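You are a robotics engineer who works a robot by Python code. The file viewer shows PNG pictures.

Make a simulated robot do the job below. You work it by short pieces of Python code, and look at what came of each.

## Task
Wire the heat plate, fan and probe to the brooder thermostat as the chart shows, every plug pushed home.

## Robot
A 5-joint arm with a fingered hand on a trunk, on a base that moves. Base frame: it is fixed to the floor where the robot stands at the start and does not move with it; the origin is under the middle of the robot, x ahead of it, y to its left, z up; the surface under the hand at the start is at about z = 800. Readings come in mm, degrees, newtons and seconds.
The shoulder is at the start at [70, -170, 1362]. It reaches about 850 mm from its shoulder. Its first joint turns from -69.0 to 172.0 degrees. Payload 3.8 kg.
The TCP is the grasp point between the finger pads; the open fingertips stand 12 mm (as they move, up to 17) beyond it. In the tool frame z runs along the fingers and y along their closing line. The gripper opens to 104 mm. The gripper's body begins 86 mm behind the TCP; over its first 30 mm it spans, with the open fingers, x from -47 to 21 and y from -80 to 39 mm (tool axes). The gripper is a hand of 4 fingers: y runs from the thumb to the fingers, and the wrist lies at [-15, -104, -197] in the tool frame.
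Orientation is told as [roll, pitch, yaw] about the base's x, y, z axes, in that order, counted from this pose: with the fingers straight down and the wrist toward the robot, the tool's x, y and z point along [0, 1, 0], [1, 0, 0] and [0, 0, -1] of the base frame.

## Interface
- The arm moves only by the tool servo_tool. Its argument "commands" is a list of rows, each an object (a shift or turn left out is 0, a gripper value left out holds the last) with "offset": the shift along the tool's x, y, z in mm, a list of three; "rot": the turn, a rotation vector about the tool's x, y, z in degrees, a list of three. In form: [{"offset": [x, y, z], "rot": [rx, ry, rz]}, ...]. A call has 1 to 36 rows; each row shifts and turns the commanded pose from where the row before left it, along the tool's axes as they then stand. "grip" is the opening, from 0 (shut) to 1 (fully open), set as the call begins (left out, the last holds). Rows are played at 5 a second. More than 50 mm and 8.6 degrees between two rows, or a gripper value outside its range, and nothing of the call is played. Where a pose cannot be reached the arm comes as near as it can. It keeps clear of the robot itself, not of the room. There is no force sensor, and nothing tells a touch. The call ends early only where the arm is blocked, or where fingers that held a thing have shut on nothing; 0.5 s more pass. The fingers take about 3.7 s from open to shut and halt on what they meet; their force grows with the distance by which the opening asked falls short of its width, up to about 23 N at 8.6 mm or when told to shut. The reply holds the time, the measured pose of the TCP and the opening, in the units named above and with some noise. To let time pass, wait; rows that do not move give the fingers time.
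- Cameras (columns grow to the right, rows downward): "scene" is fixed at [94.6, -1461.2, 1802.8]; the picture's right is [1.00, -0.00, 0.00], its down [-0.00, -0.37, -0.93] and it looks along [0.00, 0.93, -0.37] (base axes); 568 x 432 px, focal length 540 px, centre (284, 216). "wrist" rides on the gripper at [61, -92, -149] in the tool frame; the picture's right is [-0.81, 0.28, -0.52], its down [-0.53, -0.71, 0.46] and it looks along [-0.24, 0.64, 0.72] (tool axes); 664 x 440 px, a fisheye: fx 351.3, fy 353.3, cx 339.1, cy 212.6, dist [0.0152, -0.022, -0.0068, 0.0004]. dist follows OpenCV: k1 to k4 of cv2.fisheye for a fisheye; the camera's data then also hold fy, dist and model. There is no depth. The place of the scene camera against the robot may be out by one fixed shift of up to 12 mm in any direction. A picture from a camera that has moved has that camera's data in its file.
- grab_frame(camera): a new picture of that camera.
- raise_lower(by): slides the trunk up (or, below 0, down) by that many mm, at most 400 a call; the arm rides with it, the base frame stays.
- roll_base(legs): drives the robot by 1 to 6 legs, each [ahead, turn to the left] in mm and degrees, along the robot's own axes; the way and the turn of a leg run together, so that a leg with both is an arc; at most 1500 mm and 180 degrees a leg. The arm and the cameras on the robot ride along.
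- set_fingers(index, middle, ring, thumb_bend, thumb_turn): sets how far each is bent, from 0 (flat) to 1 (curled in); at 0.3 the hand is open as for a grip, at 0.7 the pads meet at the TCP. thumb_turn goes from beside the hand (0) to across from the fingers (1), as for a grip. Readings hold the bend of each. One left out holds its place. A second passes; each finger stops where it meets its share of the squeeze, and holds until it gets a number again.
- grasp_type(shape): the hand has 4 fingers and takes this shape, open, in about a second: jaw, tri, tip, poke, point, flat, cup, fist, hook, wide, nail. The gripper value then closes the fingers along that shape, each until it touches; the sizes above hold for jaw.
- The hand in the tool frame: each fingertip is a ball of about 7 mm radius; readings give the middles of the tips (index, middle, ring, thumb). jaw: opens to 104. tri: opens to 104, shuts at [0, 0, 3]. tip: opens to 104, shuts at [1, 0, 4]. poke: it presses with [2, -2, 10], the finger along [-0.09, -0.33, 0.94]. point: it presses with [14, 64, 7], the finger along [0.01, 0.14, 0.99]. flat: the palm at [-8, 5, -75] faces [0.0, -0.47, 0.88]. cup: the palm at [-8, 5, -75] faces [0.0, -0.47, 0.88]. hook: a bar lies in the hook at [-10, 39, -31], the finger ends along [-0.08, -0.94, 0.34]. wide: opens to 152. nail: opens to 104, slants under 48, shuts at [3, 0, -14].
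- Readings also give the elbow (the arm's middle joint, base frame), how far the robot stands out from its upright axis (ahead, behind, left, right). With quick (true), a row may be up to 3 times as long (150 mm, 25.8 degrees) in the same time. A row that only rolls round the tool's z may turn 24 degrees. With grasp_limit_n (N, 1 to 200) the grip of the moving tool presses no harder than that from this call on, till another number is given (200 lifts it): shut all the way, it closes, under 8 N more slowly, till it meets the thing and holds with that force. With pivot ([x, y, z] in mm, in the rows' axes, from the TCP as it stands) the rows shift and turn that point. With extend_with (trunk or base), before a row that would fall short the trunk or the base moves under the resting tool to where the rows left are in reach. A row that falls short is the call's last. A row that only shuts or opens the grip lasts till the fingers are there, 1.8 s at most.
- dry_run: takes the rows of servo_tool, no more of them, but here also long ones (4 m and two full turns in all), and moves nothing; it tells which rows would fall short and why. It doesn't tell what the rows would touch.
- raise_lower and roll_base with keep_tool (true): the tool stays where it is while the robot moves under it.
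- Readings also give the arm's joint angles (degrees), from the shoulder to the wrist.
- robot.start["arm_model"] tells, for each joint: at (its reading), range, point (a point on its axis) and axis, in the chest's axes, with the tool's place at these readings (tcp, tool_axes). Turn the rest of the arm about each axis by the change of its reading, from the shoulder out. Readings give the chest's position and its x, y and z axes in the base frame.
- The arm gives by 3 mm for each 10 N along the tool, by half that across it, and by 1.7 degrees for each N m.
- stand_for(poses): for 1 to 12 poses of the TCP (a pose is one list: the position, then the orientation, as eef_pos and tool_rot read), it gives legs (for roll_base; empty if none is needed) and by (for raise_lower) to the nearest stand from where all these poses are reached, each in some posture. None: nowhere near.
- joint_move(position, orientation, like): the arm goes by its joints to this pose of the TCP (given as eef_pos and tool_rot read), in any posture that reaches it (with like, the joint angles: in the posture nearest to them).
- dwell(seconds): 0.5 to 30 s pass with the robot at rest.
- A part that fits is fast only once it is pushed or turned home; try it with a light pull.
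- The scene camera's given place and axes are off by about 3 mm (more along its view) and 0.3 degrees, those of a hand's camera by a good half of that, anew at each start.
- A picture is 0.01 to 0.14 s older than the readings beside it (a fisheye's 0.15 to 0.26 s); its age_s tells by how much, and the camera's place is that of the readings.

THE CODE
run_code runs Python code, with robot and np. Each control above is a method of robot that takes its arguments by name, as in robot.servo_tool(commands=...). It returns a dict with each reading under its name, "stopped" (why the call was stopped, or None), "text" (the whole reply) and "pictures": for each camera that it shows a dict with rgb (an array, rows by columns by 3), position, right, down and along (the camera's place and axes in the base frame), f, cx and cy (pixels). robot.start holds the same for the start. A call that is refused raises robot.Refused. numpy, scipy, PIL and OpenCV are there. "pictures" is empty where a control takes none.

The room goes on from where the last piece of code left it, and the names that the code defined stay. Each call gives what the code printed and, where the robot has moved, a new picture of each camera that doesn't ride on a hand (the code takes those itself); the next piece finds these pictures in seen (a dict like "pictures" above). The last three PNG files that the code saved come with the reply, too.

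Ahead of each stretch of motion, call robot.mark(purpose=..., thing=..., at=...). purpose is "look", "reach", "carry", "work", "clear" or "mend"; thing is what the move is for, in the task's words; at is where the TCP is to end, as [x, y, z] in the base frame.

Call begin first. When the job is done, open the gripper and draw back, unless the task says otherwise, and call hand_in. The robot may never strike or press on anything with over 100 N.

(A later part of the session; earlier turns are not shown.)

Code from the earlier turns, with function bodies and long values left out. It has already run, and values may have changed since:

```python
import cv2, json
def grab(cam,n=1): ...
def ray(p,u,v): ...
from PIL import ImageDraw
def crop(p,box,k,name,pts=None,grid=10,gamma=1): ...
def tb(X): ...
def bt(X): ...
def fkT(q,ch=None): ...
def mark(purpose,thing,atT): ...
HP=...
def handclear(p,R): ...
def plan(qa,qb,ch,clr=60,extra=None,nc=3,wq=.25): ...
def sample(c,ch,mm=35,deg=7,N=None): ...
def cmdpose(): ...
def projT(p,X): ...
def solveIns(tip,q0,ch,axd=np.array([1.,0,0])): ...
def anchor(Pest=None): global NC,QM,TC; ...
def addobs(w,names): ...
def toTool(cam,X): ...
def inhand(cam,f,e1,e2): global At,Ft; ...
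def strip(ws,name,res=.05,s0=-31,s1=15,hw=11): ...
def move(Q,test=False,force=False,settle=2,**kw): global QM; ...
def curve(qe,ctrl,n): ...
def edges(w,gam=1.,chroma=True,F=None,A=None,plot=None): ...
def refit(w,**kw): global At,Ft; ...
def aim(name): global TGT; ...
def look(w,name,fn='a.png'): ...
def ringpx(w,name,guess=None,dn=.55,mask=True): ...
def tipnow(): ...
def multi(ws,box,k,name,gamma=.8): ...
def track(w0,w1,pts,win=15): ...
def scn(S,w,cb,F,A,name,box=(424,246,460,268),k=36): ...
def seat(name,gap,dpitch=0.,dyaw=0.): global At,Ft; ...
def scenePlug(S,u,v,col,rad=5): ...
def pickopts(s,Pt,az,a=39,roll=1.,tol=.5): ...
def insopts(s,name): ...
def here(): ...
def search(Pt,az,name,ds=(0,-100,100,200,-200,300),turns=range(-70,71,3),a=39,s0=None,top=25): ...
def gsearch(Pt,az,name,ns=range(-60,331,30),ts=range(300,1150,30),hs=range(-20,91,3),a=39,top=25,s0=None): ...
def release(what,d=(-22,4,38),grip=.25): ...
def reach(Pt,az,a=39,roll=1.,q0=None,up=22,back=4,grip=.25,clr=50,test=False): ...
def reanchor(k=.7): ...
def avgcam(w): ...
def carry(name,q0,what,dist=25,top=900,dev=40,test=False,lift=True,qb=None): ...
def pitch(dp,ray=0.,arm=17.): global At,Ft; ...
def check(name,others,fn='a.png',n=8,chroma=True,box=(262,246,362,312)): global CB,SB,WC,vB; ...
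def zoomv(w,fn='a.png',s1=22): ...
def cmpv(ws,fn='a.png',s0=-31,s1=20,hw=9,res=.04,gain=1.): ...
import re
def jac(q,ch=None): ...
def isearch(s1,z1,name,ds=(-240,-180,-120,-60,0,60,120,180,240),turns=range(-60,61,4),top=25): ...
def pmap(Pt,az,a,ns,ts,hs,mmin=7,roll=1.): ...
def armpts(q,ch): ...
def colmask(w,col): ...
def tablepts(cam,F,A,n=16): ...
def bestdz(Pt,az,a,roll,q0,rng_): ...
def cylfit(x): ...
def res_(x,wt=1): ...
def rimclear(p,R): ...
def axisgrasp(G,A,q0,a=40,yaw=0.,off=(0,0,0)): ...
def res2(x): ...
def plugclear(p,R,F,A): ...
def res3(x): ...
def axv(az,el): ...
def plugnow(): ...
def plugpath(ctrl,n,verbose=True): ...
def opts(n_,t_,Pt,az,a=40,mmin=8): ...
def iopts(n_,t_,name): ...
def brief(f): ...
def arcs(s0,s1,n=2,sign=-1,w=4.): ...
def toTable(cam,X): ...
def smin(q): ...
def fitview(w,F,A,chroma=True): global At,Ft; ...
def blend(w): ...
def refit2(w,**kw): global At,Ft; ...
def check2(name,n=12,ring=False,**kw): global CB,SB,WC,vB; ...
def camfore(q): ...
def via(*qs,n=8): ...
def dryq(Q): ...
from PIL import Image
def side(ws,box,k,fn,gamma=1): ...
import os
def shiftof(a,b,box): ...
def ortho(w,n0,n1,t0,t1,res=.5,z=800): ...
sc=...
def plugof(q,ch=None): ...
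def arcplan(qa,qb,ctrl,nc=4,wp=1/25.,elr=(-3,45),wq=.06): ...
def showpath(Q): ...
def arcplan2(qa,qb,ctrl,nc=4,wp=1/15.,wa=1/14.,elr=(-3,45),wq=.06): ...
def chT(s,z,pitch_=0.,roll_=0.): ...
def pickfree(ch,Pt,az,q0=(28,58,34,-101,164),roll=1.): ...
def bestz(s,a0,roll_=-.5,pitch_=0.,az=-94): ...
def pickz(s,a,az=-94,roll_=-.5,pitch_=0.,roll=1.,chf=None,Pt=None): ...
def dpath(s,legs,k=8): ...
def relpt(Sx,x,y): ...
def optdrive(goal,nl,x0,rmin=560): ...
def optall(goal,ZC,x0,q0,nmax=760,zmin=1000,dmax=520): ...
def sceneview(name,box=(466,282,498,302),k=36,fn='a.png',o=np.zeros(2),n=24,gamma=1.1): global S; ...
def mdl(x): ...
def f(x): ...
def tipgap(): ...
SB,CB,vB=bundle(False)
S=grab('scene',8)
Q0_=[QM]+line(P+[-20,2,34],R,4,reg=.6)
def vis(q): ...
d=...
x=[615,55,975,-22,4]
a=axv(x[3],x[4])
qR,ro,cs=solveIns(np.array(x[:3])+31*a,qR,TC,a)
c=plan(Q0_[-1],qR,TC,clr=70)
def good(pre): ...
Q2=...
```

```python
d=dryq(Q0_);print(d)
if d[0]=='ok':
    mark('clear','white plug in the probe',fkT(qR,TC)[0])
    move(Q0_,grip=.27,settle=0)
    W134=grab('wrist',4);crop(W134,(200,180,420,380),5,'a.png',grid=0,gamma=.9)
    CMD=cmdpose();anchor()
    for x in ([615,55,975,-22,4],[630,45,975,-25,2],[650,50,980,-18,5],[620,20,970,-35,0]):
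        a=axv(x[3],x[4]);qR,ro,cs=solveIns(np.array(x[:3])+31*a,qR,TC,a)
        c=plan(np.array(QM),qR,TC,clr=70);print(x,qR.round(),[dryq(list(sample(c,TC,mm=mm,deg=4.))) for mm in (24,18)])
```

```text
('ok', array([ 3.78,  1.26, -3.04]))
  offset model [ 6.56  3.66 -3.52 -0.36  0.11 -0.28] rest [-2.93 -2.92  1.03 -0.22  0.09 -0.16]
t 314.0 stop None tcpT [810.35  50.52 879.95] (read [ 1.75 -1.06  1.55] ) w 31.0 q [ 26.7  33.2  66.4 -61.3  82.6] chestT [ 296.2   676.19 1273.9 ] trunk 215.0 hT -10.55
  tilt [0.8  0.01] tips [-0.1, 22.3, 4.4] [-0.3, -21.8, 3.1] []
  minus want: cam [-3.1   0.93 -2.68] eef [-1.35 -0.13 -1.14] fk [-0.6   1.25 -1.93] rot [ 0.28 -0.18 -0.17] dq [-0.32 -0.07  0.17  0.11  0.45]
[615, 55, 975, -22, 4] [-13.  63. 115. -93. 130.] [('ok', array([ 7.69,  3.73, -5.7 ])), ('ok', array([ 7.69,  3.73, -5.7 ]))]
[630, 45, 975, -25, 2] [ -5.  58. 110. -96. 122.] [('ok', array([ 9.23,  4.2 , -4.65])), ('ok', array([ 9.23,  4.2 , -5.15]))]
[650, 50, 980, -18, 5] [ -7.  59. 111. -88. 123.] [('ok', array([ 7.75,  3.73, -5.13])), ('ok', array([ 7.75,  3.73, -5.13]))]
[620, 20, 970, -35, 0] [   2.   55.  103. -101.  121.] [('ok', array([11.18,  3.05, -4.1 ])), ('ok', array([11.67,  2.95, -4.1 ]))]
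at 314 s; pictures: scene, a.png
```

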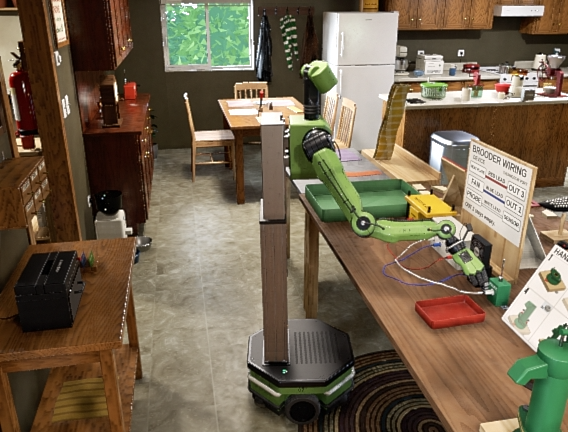

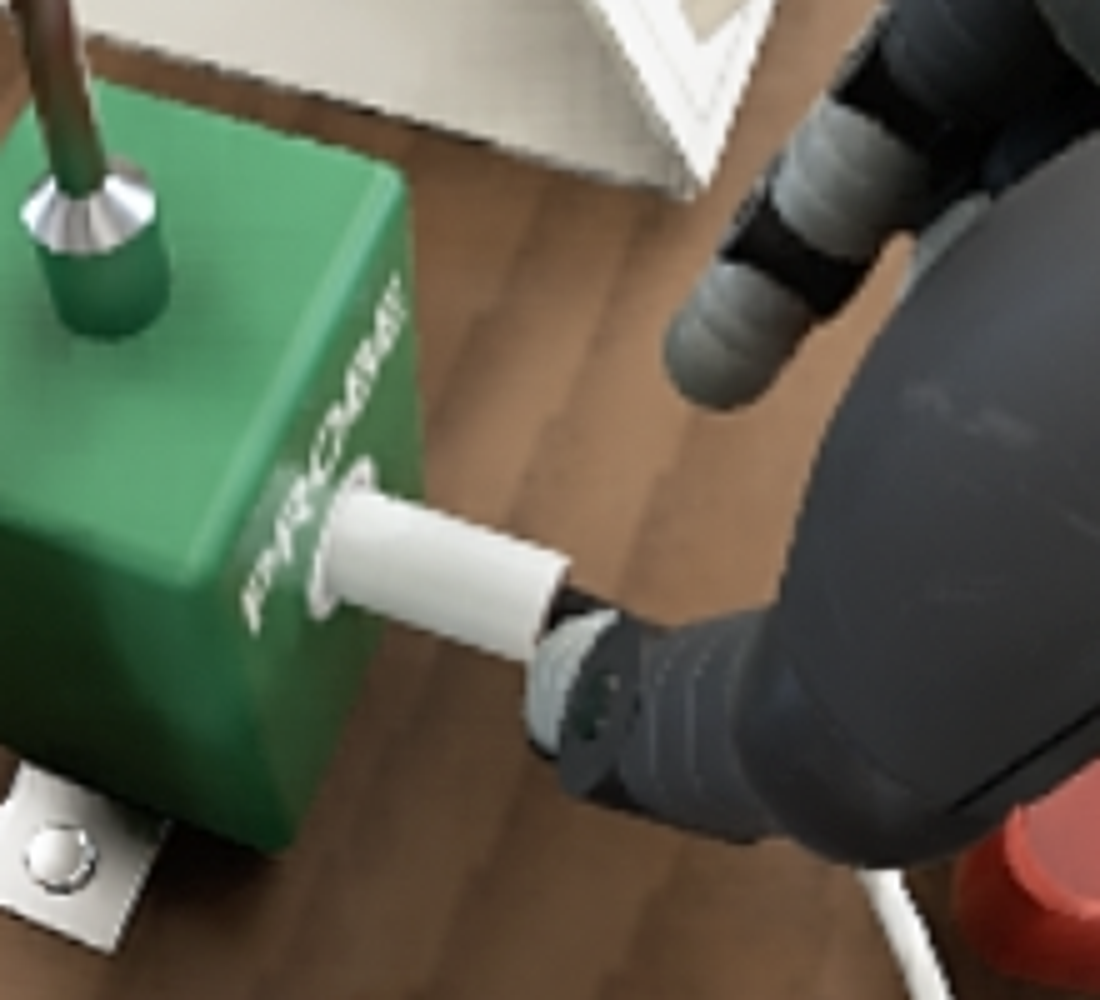

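```python
x=[605,50,975,-25,4];a=axv(x[3],x[4]);qR,ro,cs=solveIns(np.array(x[:3])+31*a,qR,TC,a)
c=plan(np.array(QM),qR,TC,clr=70)
Q2=good([])
if Q2:
    mark('clear','white plug in the probe',fkT(qR,TC)[0])
    move(Q2,grip=.8,settle=1)
    W135=grab('wrist',2);W135=grab('wrist',6)
    Image.fromarray(W135['rgb']).resize((1328,880),Image.LANCZOS).save('b.png')
    SF=grab('scene',16);crop(SF,(370,195,515,335),8,'c.png',grid=10,gamma=.8)
```

```text
22 15
  offset model [ 6.74  4.05 -3.52 -0.36  0.1  -0.27] rest [-0.85 -2.81  3.02 -0.49  0.26  0.02]
t 316.8 stop None tcpT [642.26  47.7  969.58] (read [ 0.14 -0.54 -0.08] ) w 81.8 q [ -6.4  57.8 109.5 -89.  124.4] chestT [ 295.71  676.29 1273.9 ] trunk 215.0 hT -10.55
  tilt [0.82 0.01] tips [0.1, 48.1, 3.5] [-0.1, -50.2, 3.3] ["out of reach, approached as far as the arm can: row 13 (row 13: the arm can't take that pose from this posture; short by 17.0 mm and 3.0 degrees)"]
  minus want: cam [39.66 -2.69 -7.7 ] eef [39.8  -3.23 -7.78] fk [39.47 -3.5  -7.08] rot [ 3.25 -2.87  3.84] dq [ 7.08 -5.35 -5.38  6.82 -6.78]
at 317 s; pictures: scene, b.png, c.png
```

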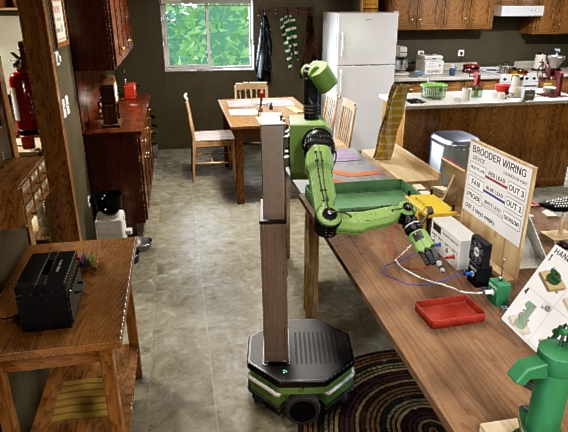

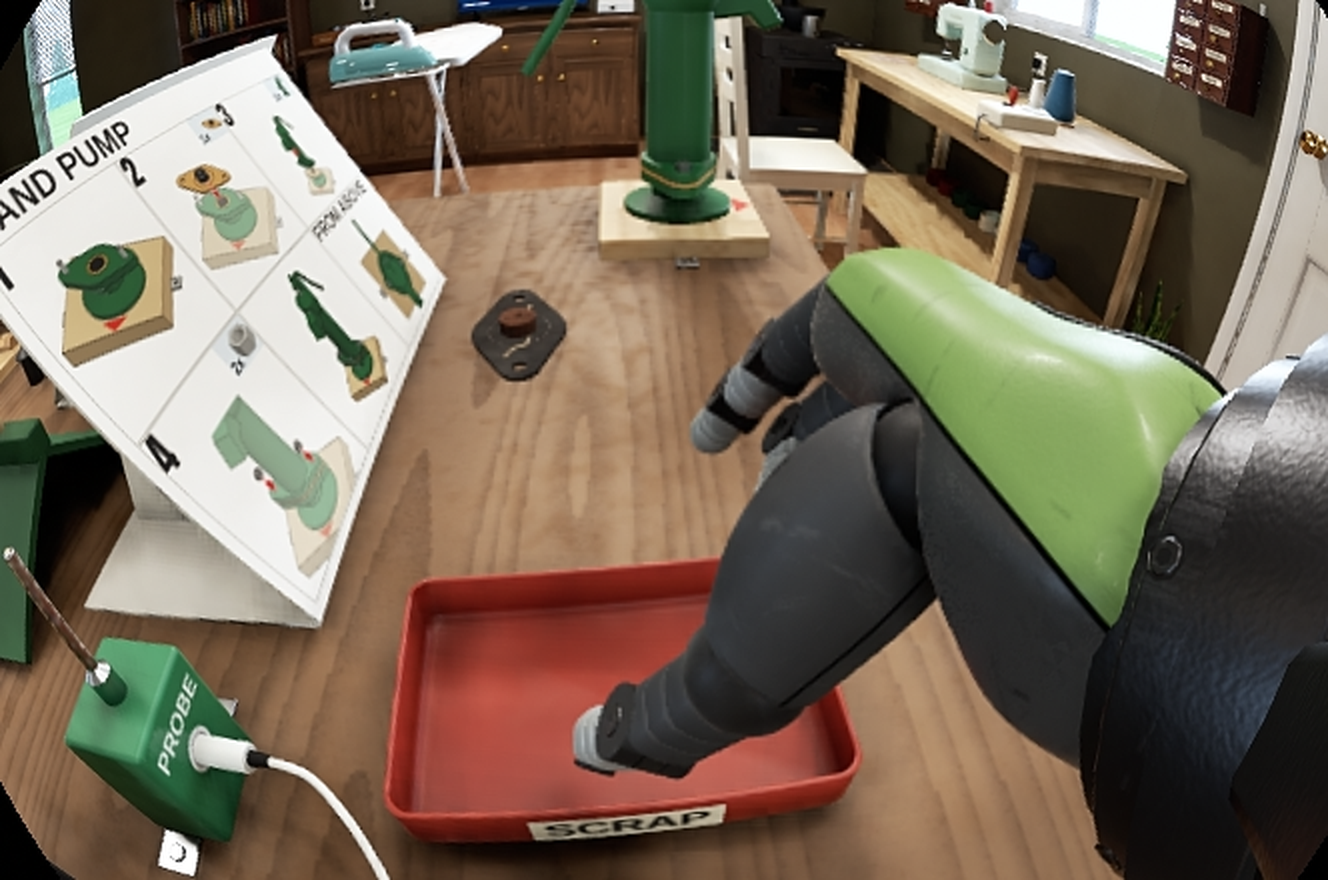

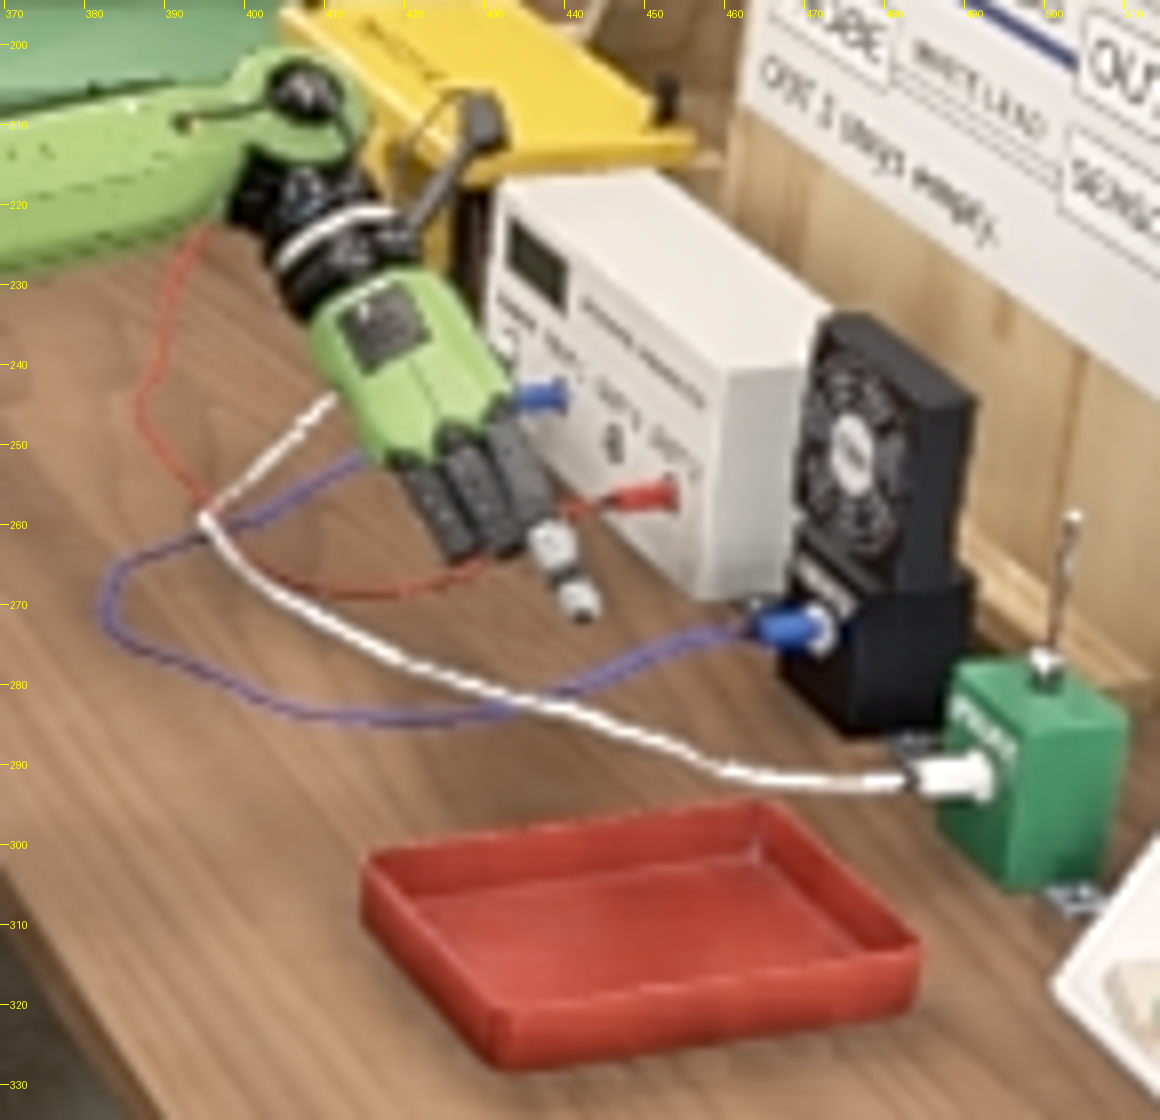

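```python
rows=[]
for lab,p in (('t226',sc),('t310',S),('now',SF)):
    ims=[]
    for n in ('heat','sensor','out1','out2','out3','fan','probe'):
        u,v=projT(S,SB[n]).round()
        crop(p,(u-12,v-6,u+5,v+7),12,'t.png',grid=0,gamma=.85);I=Image.open('t.png').copy();ImageDraw.Draw(I).text((2,2),lab+' '+n,fill=(0,255,255));ims.append(np.array(I))
    rows.append(np.hstack(ims))
os.remove('t.png');Image.fromarray(np.vstack(rows)).save('a.png')
for n in ('heat','sensor','out3','fan'):
    u,v=projT(S,SB[n]).round().astype(int)
    for lab,p in (('t310',S),('now',SF)):
        try: print(n,lab,shiftof(sc,p,(u-9,v-2,u-3,v+4)))
        except Exception as e: print(n,lab,'hidden')
p0=robot.start['pictures']['scene']
side([p0,SF],(290,130,568,432),2,'b.png',.85);os.remove('t.png')
crop(SF,(455,130,535,255),8,'c.png',grid=0)
```

```text
heat t310 (0.9219545905721015, array([ 0.34, -1.77]))
heat now hidden
sensor t310 hidden
sensor now hidden
out3 t310 (0.9680869817655084, array([ 0.  , -0.27]))
out3 now (0.9749130513799643, array([ 0.8 , -0.42]))
fan t310 hidden
fan now (0.5833359820008106, array([0.37, 0.07]))
at 317 s; pictures: a.png, b.png, c.png
```

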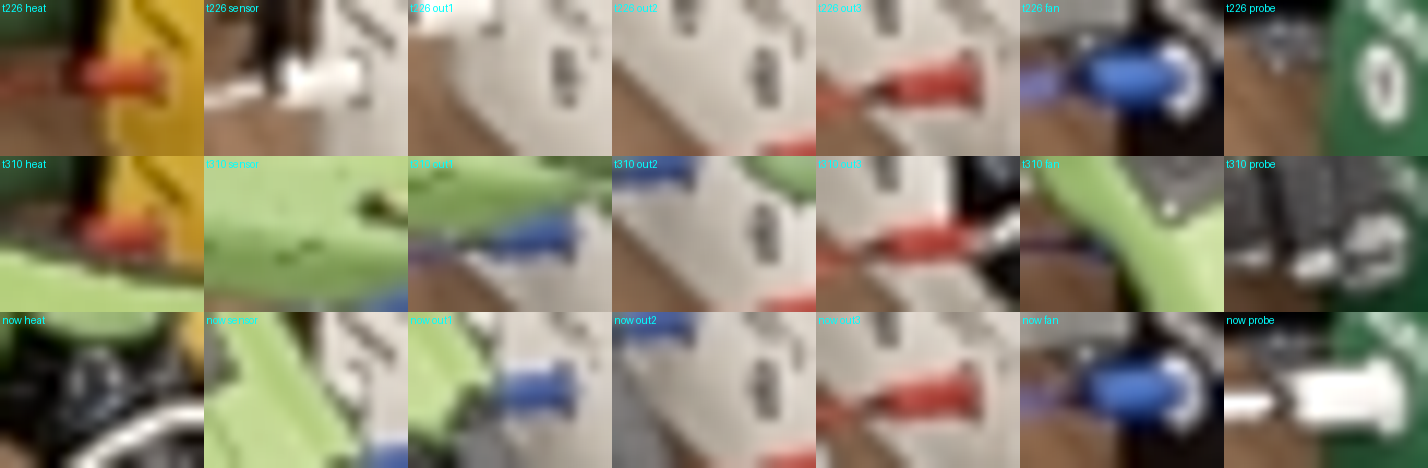

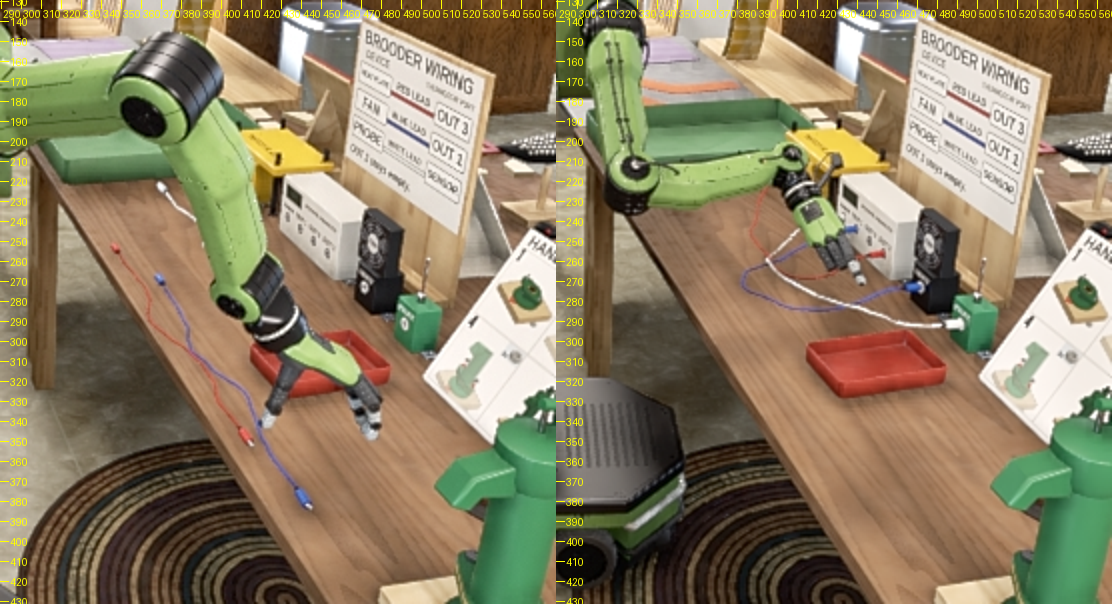

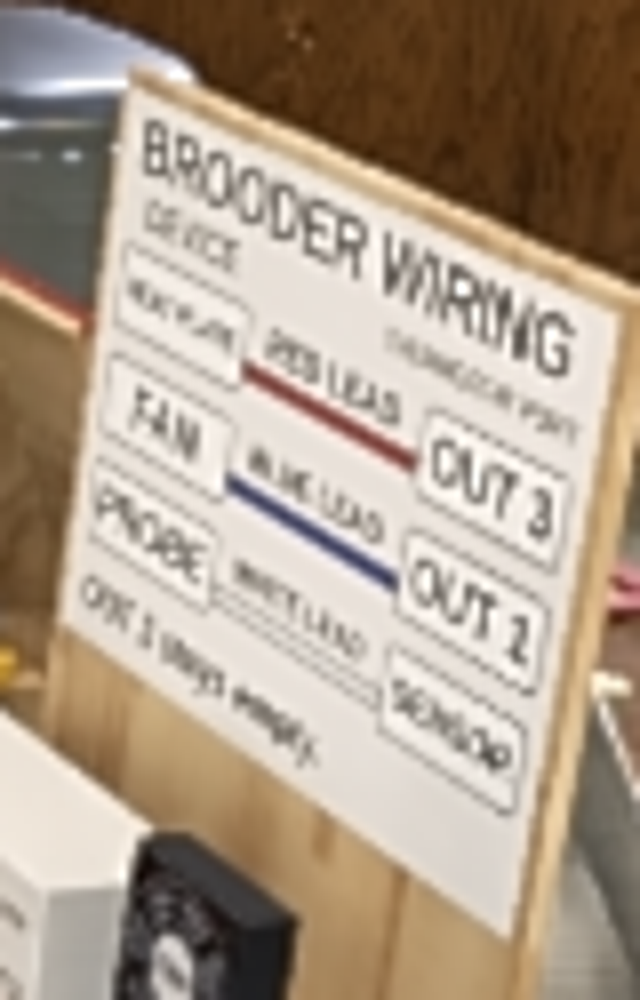

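```python
cand=[]
def onplane(p,u,v,n0):
    o_,d_=ray(p,u,v);o_=tb(o_);d_=tb(d_);return o_+d_*(n0-o_[0])/d_[0]
for n0 in (1005,1030): print([onplane(SF,u,v,n0).round().tolist() for u,v in [(513,206),(471,219),(471,141),(534,169),(519,247)]])
X1=onplane(SF,513,206,1015);X2=onplane(SF,471,209,1015)
for k,w in list(globals().items()):
    if re.fullmatch(r'W\d+',k) and isinstance(w,dict) and 'rgb' in w and w['rgb'].shape[1]==664:
        for j,X in enumerate((X1,X2)):
            d=bt(X)-w['position']
            if d@np.array(w['along'])>0:
                u,v=projT(w,X)
                if 25<u<640 and 12<v<428: cand.append((j,np.linalg.norm(d)**2/abs(tb(d)[0]),k,u,v))
cand.sort();ims=[]
for j in (0,1):
    row=[]
    for _,s_,k,u,v in [c_ for c_ in cand if c_[0]==j][:3]:
        T_,Z_=np.meshgrid(np.arange(640,100,-1.2),np.arange(1300,860,-1.2))
        uv=projT(globals()[k],np.c_[np.full(T_.size,1015),T_.ravel(),Z_.ravel()]).astype(np.float32).reshape(*T_.shape,2)
        row.append(cv2.remap(globals()[k]['rgb'],uv[...,0],uv[...,1],cv2.INTER_CUBIC));print(j,k,round(s_))
    if row: ims.append(np.hstack(row+[row[0]*0]*(3-len(row))))
Image.fromarray(np.vstack(ims)).save('a.png')
```

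```text
[[1005.0, 213.0, 1094.0], [1005.0, 476.0, 937.0], [1005.0, 556.0, 1256.0], [1005.0, 133.0, 1260.0], [1005.0, 139.0, 961.0]]
[[1030.0, 247.0, 1080.0], [1030.0, 516.0, 919.0], [1030.0, 598.0, 1245.0], [1030.0, 166.0, 1249.0], [1030.0, 172.0, 943.0]]
0 W67 388
0 W76 527
0 W121 598
1 W16 293
1 W54 370
1 W1 497
at 317 s; pictures: a.png
```

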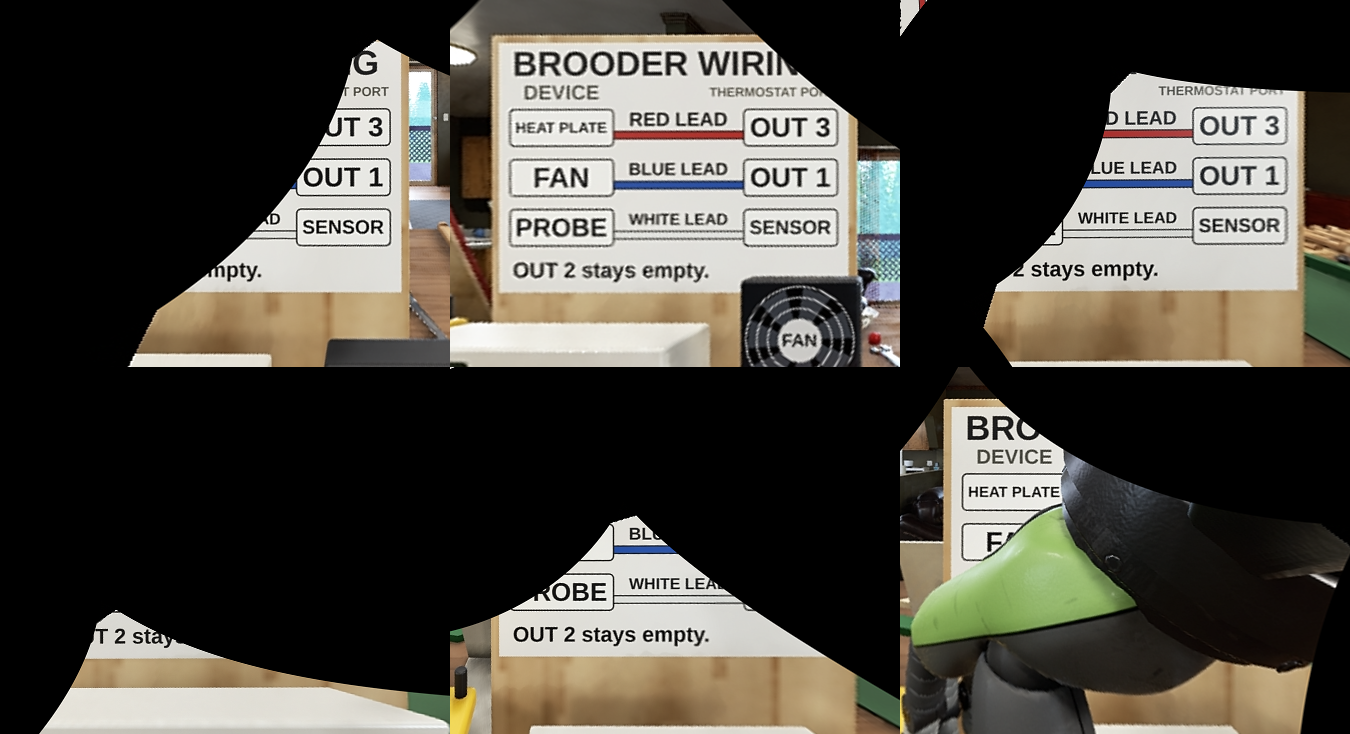

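Request:
hand_in()

```text
Handed in.
```

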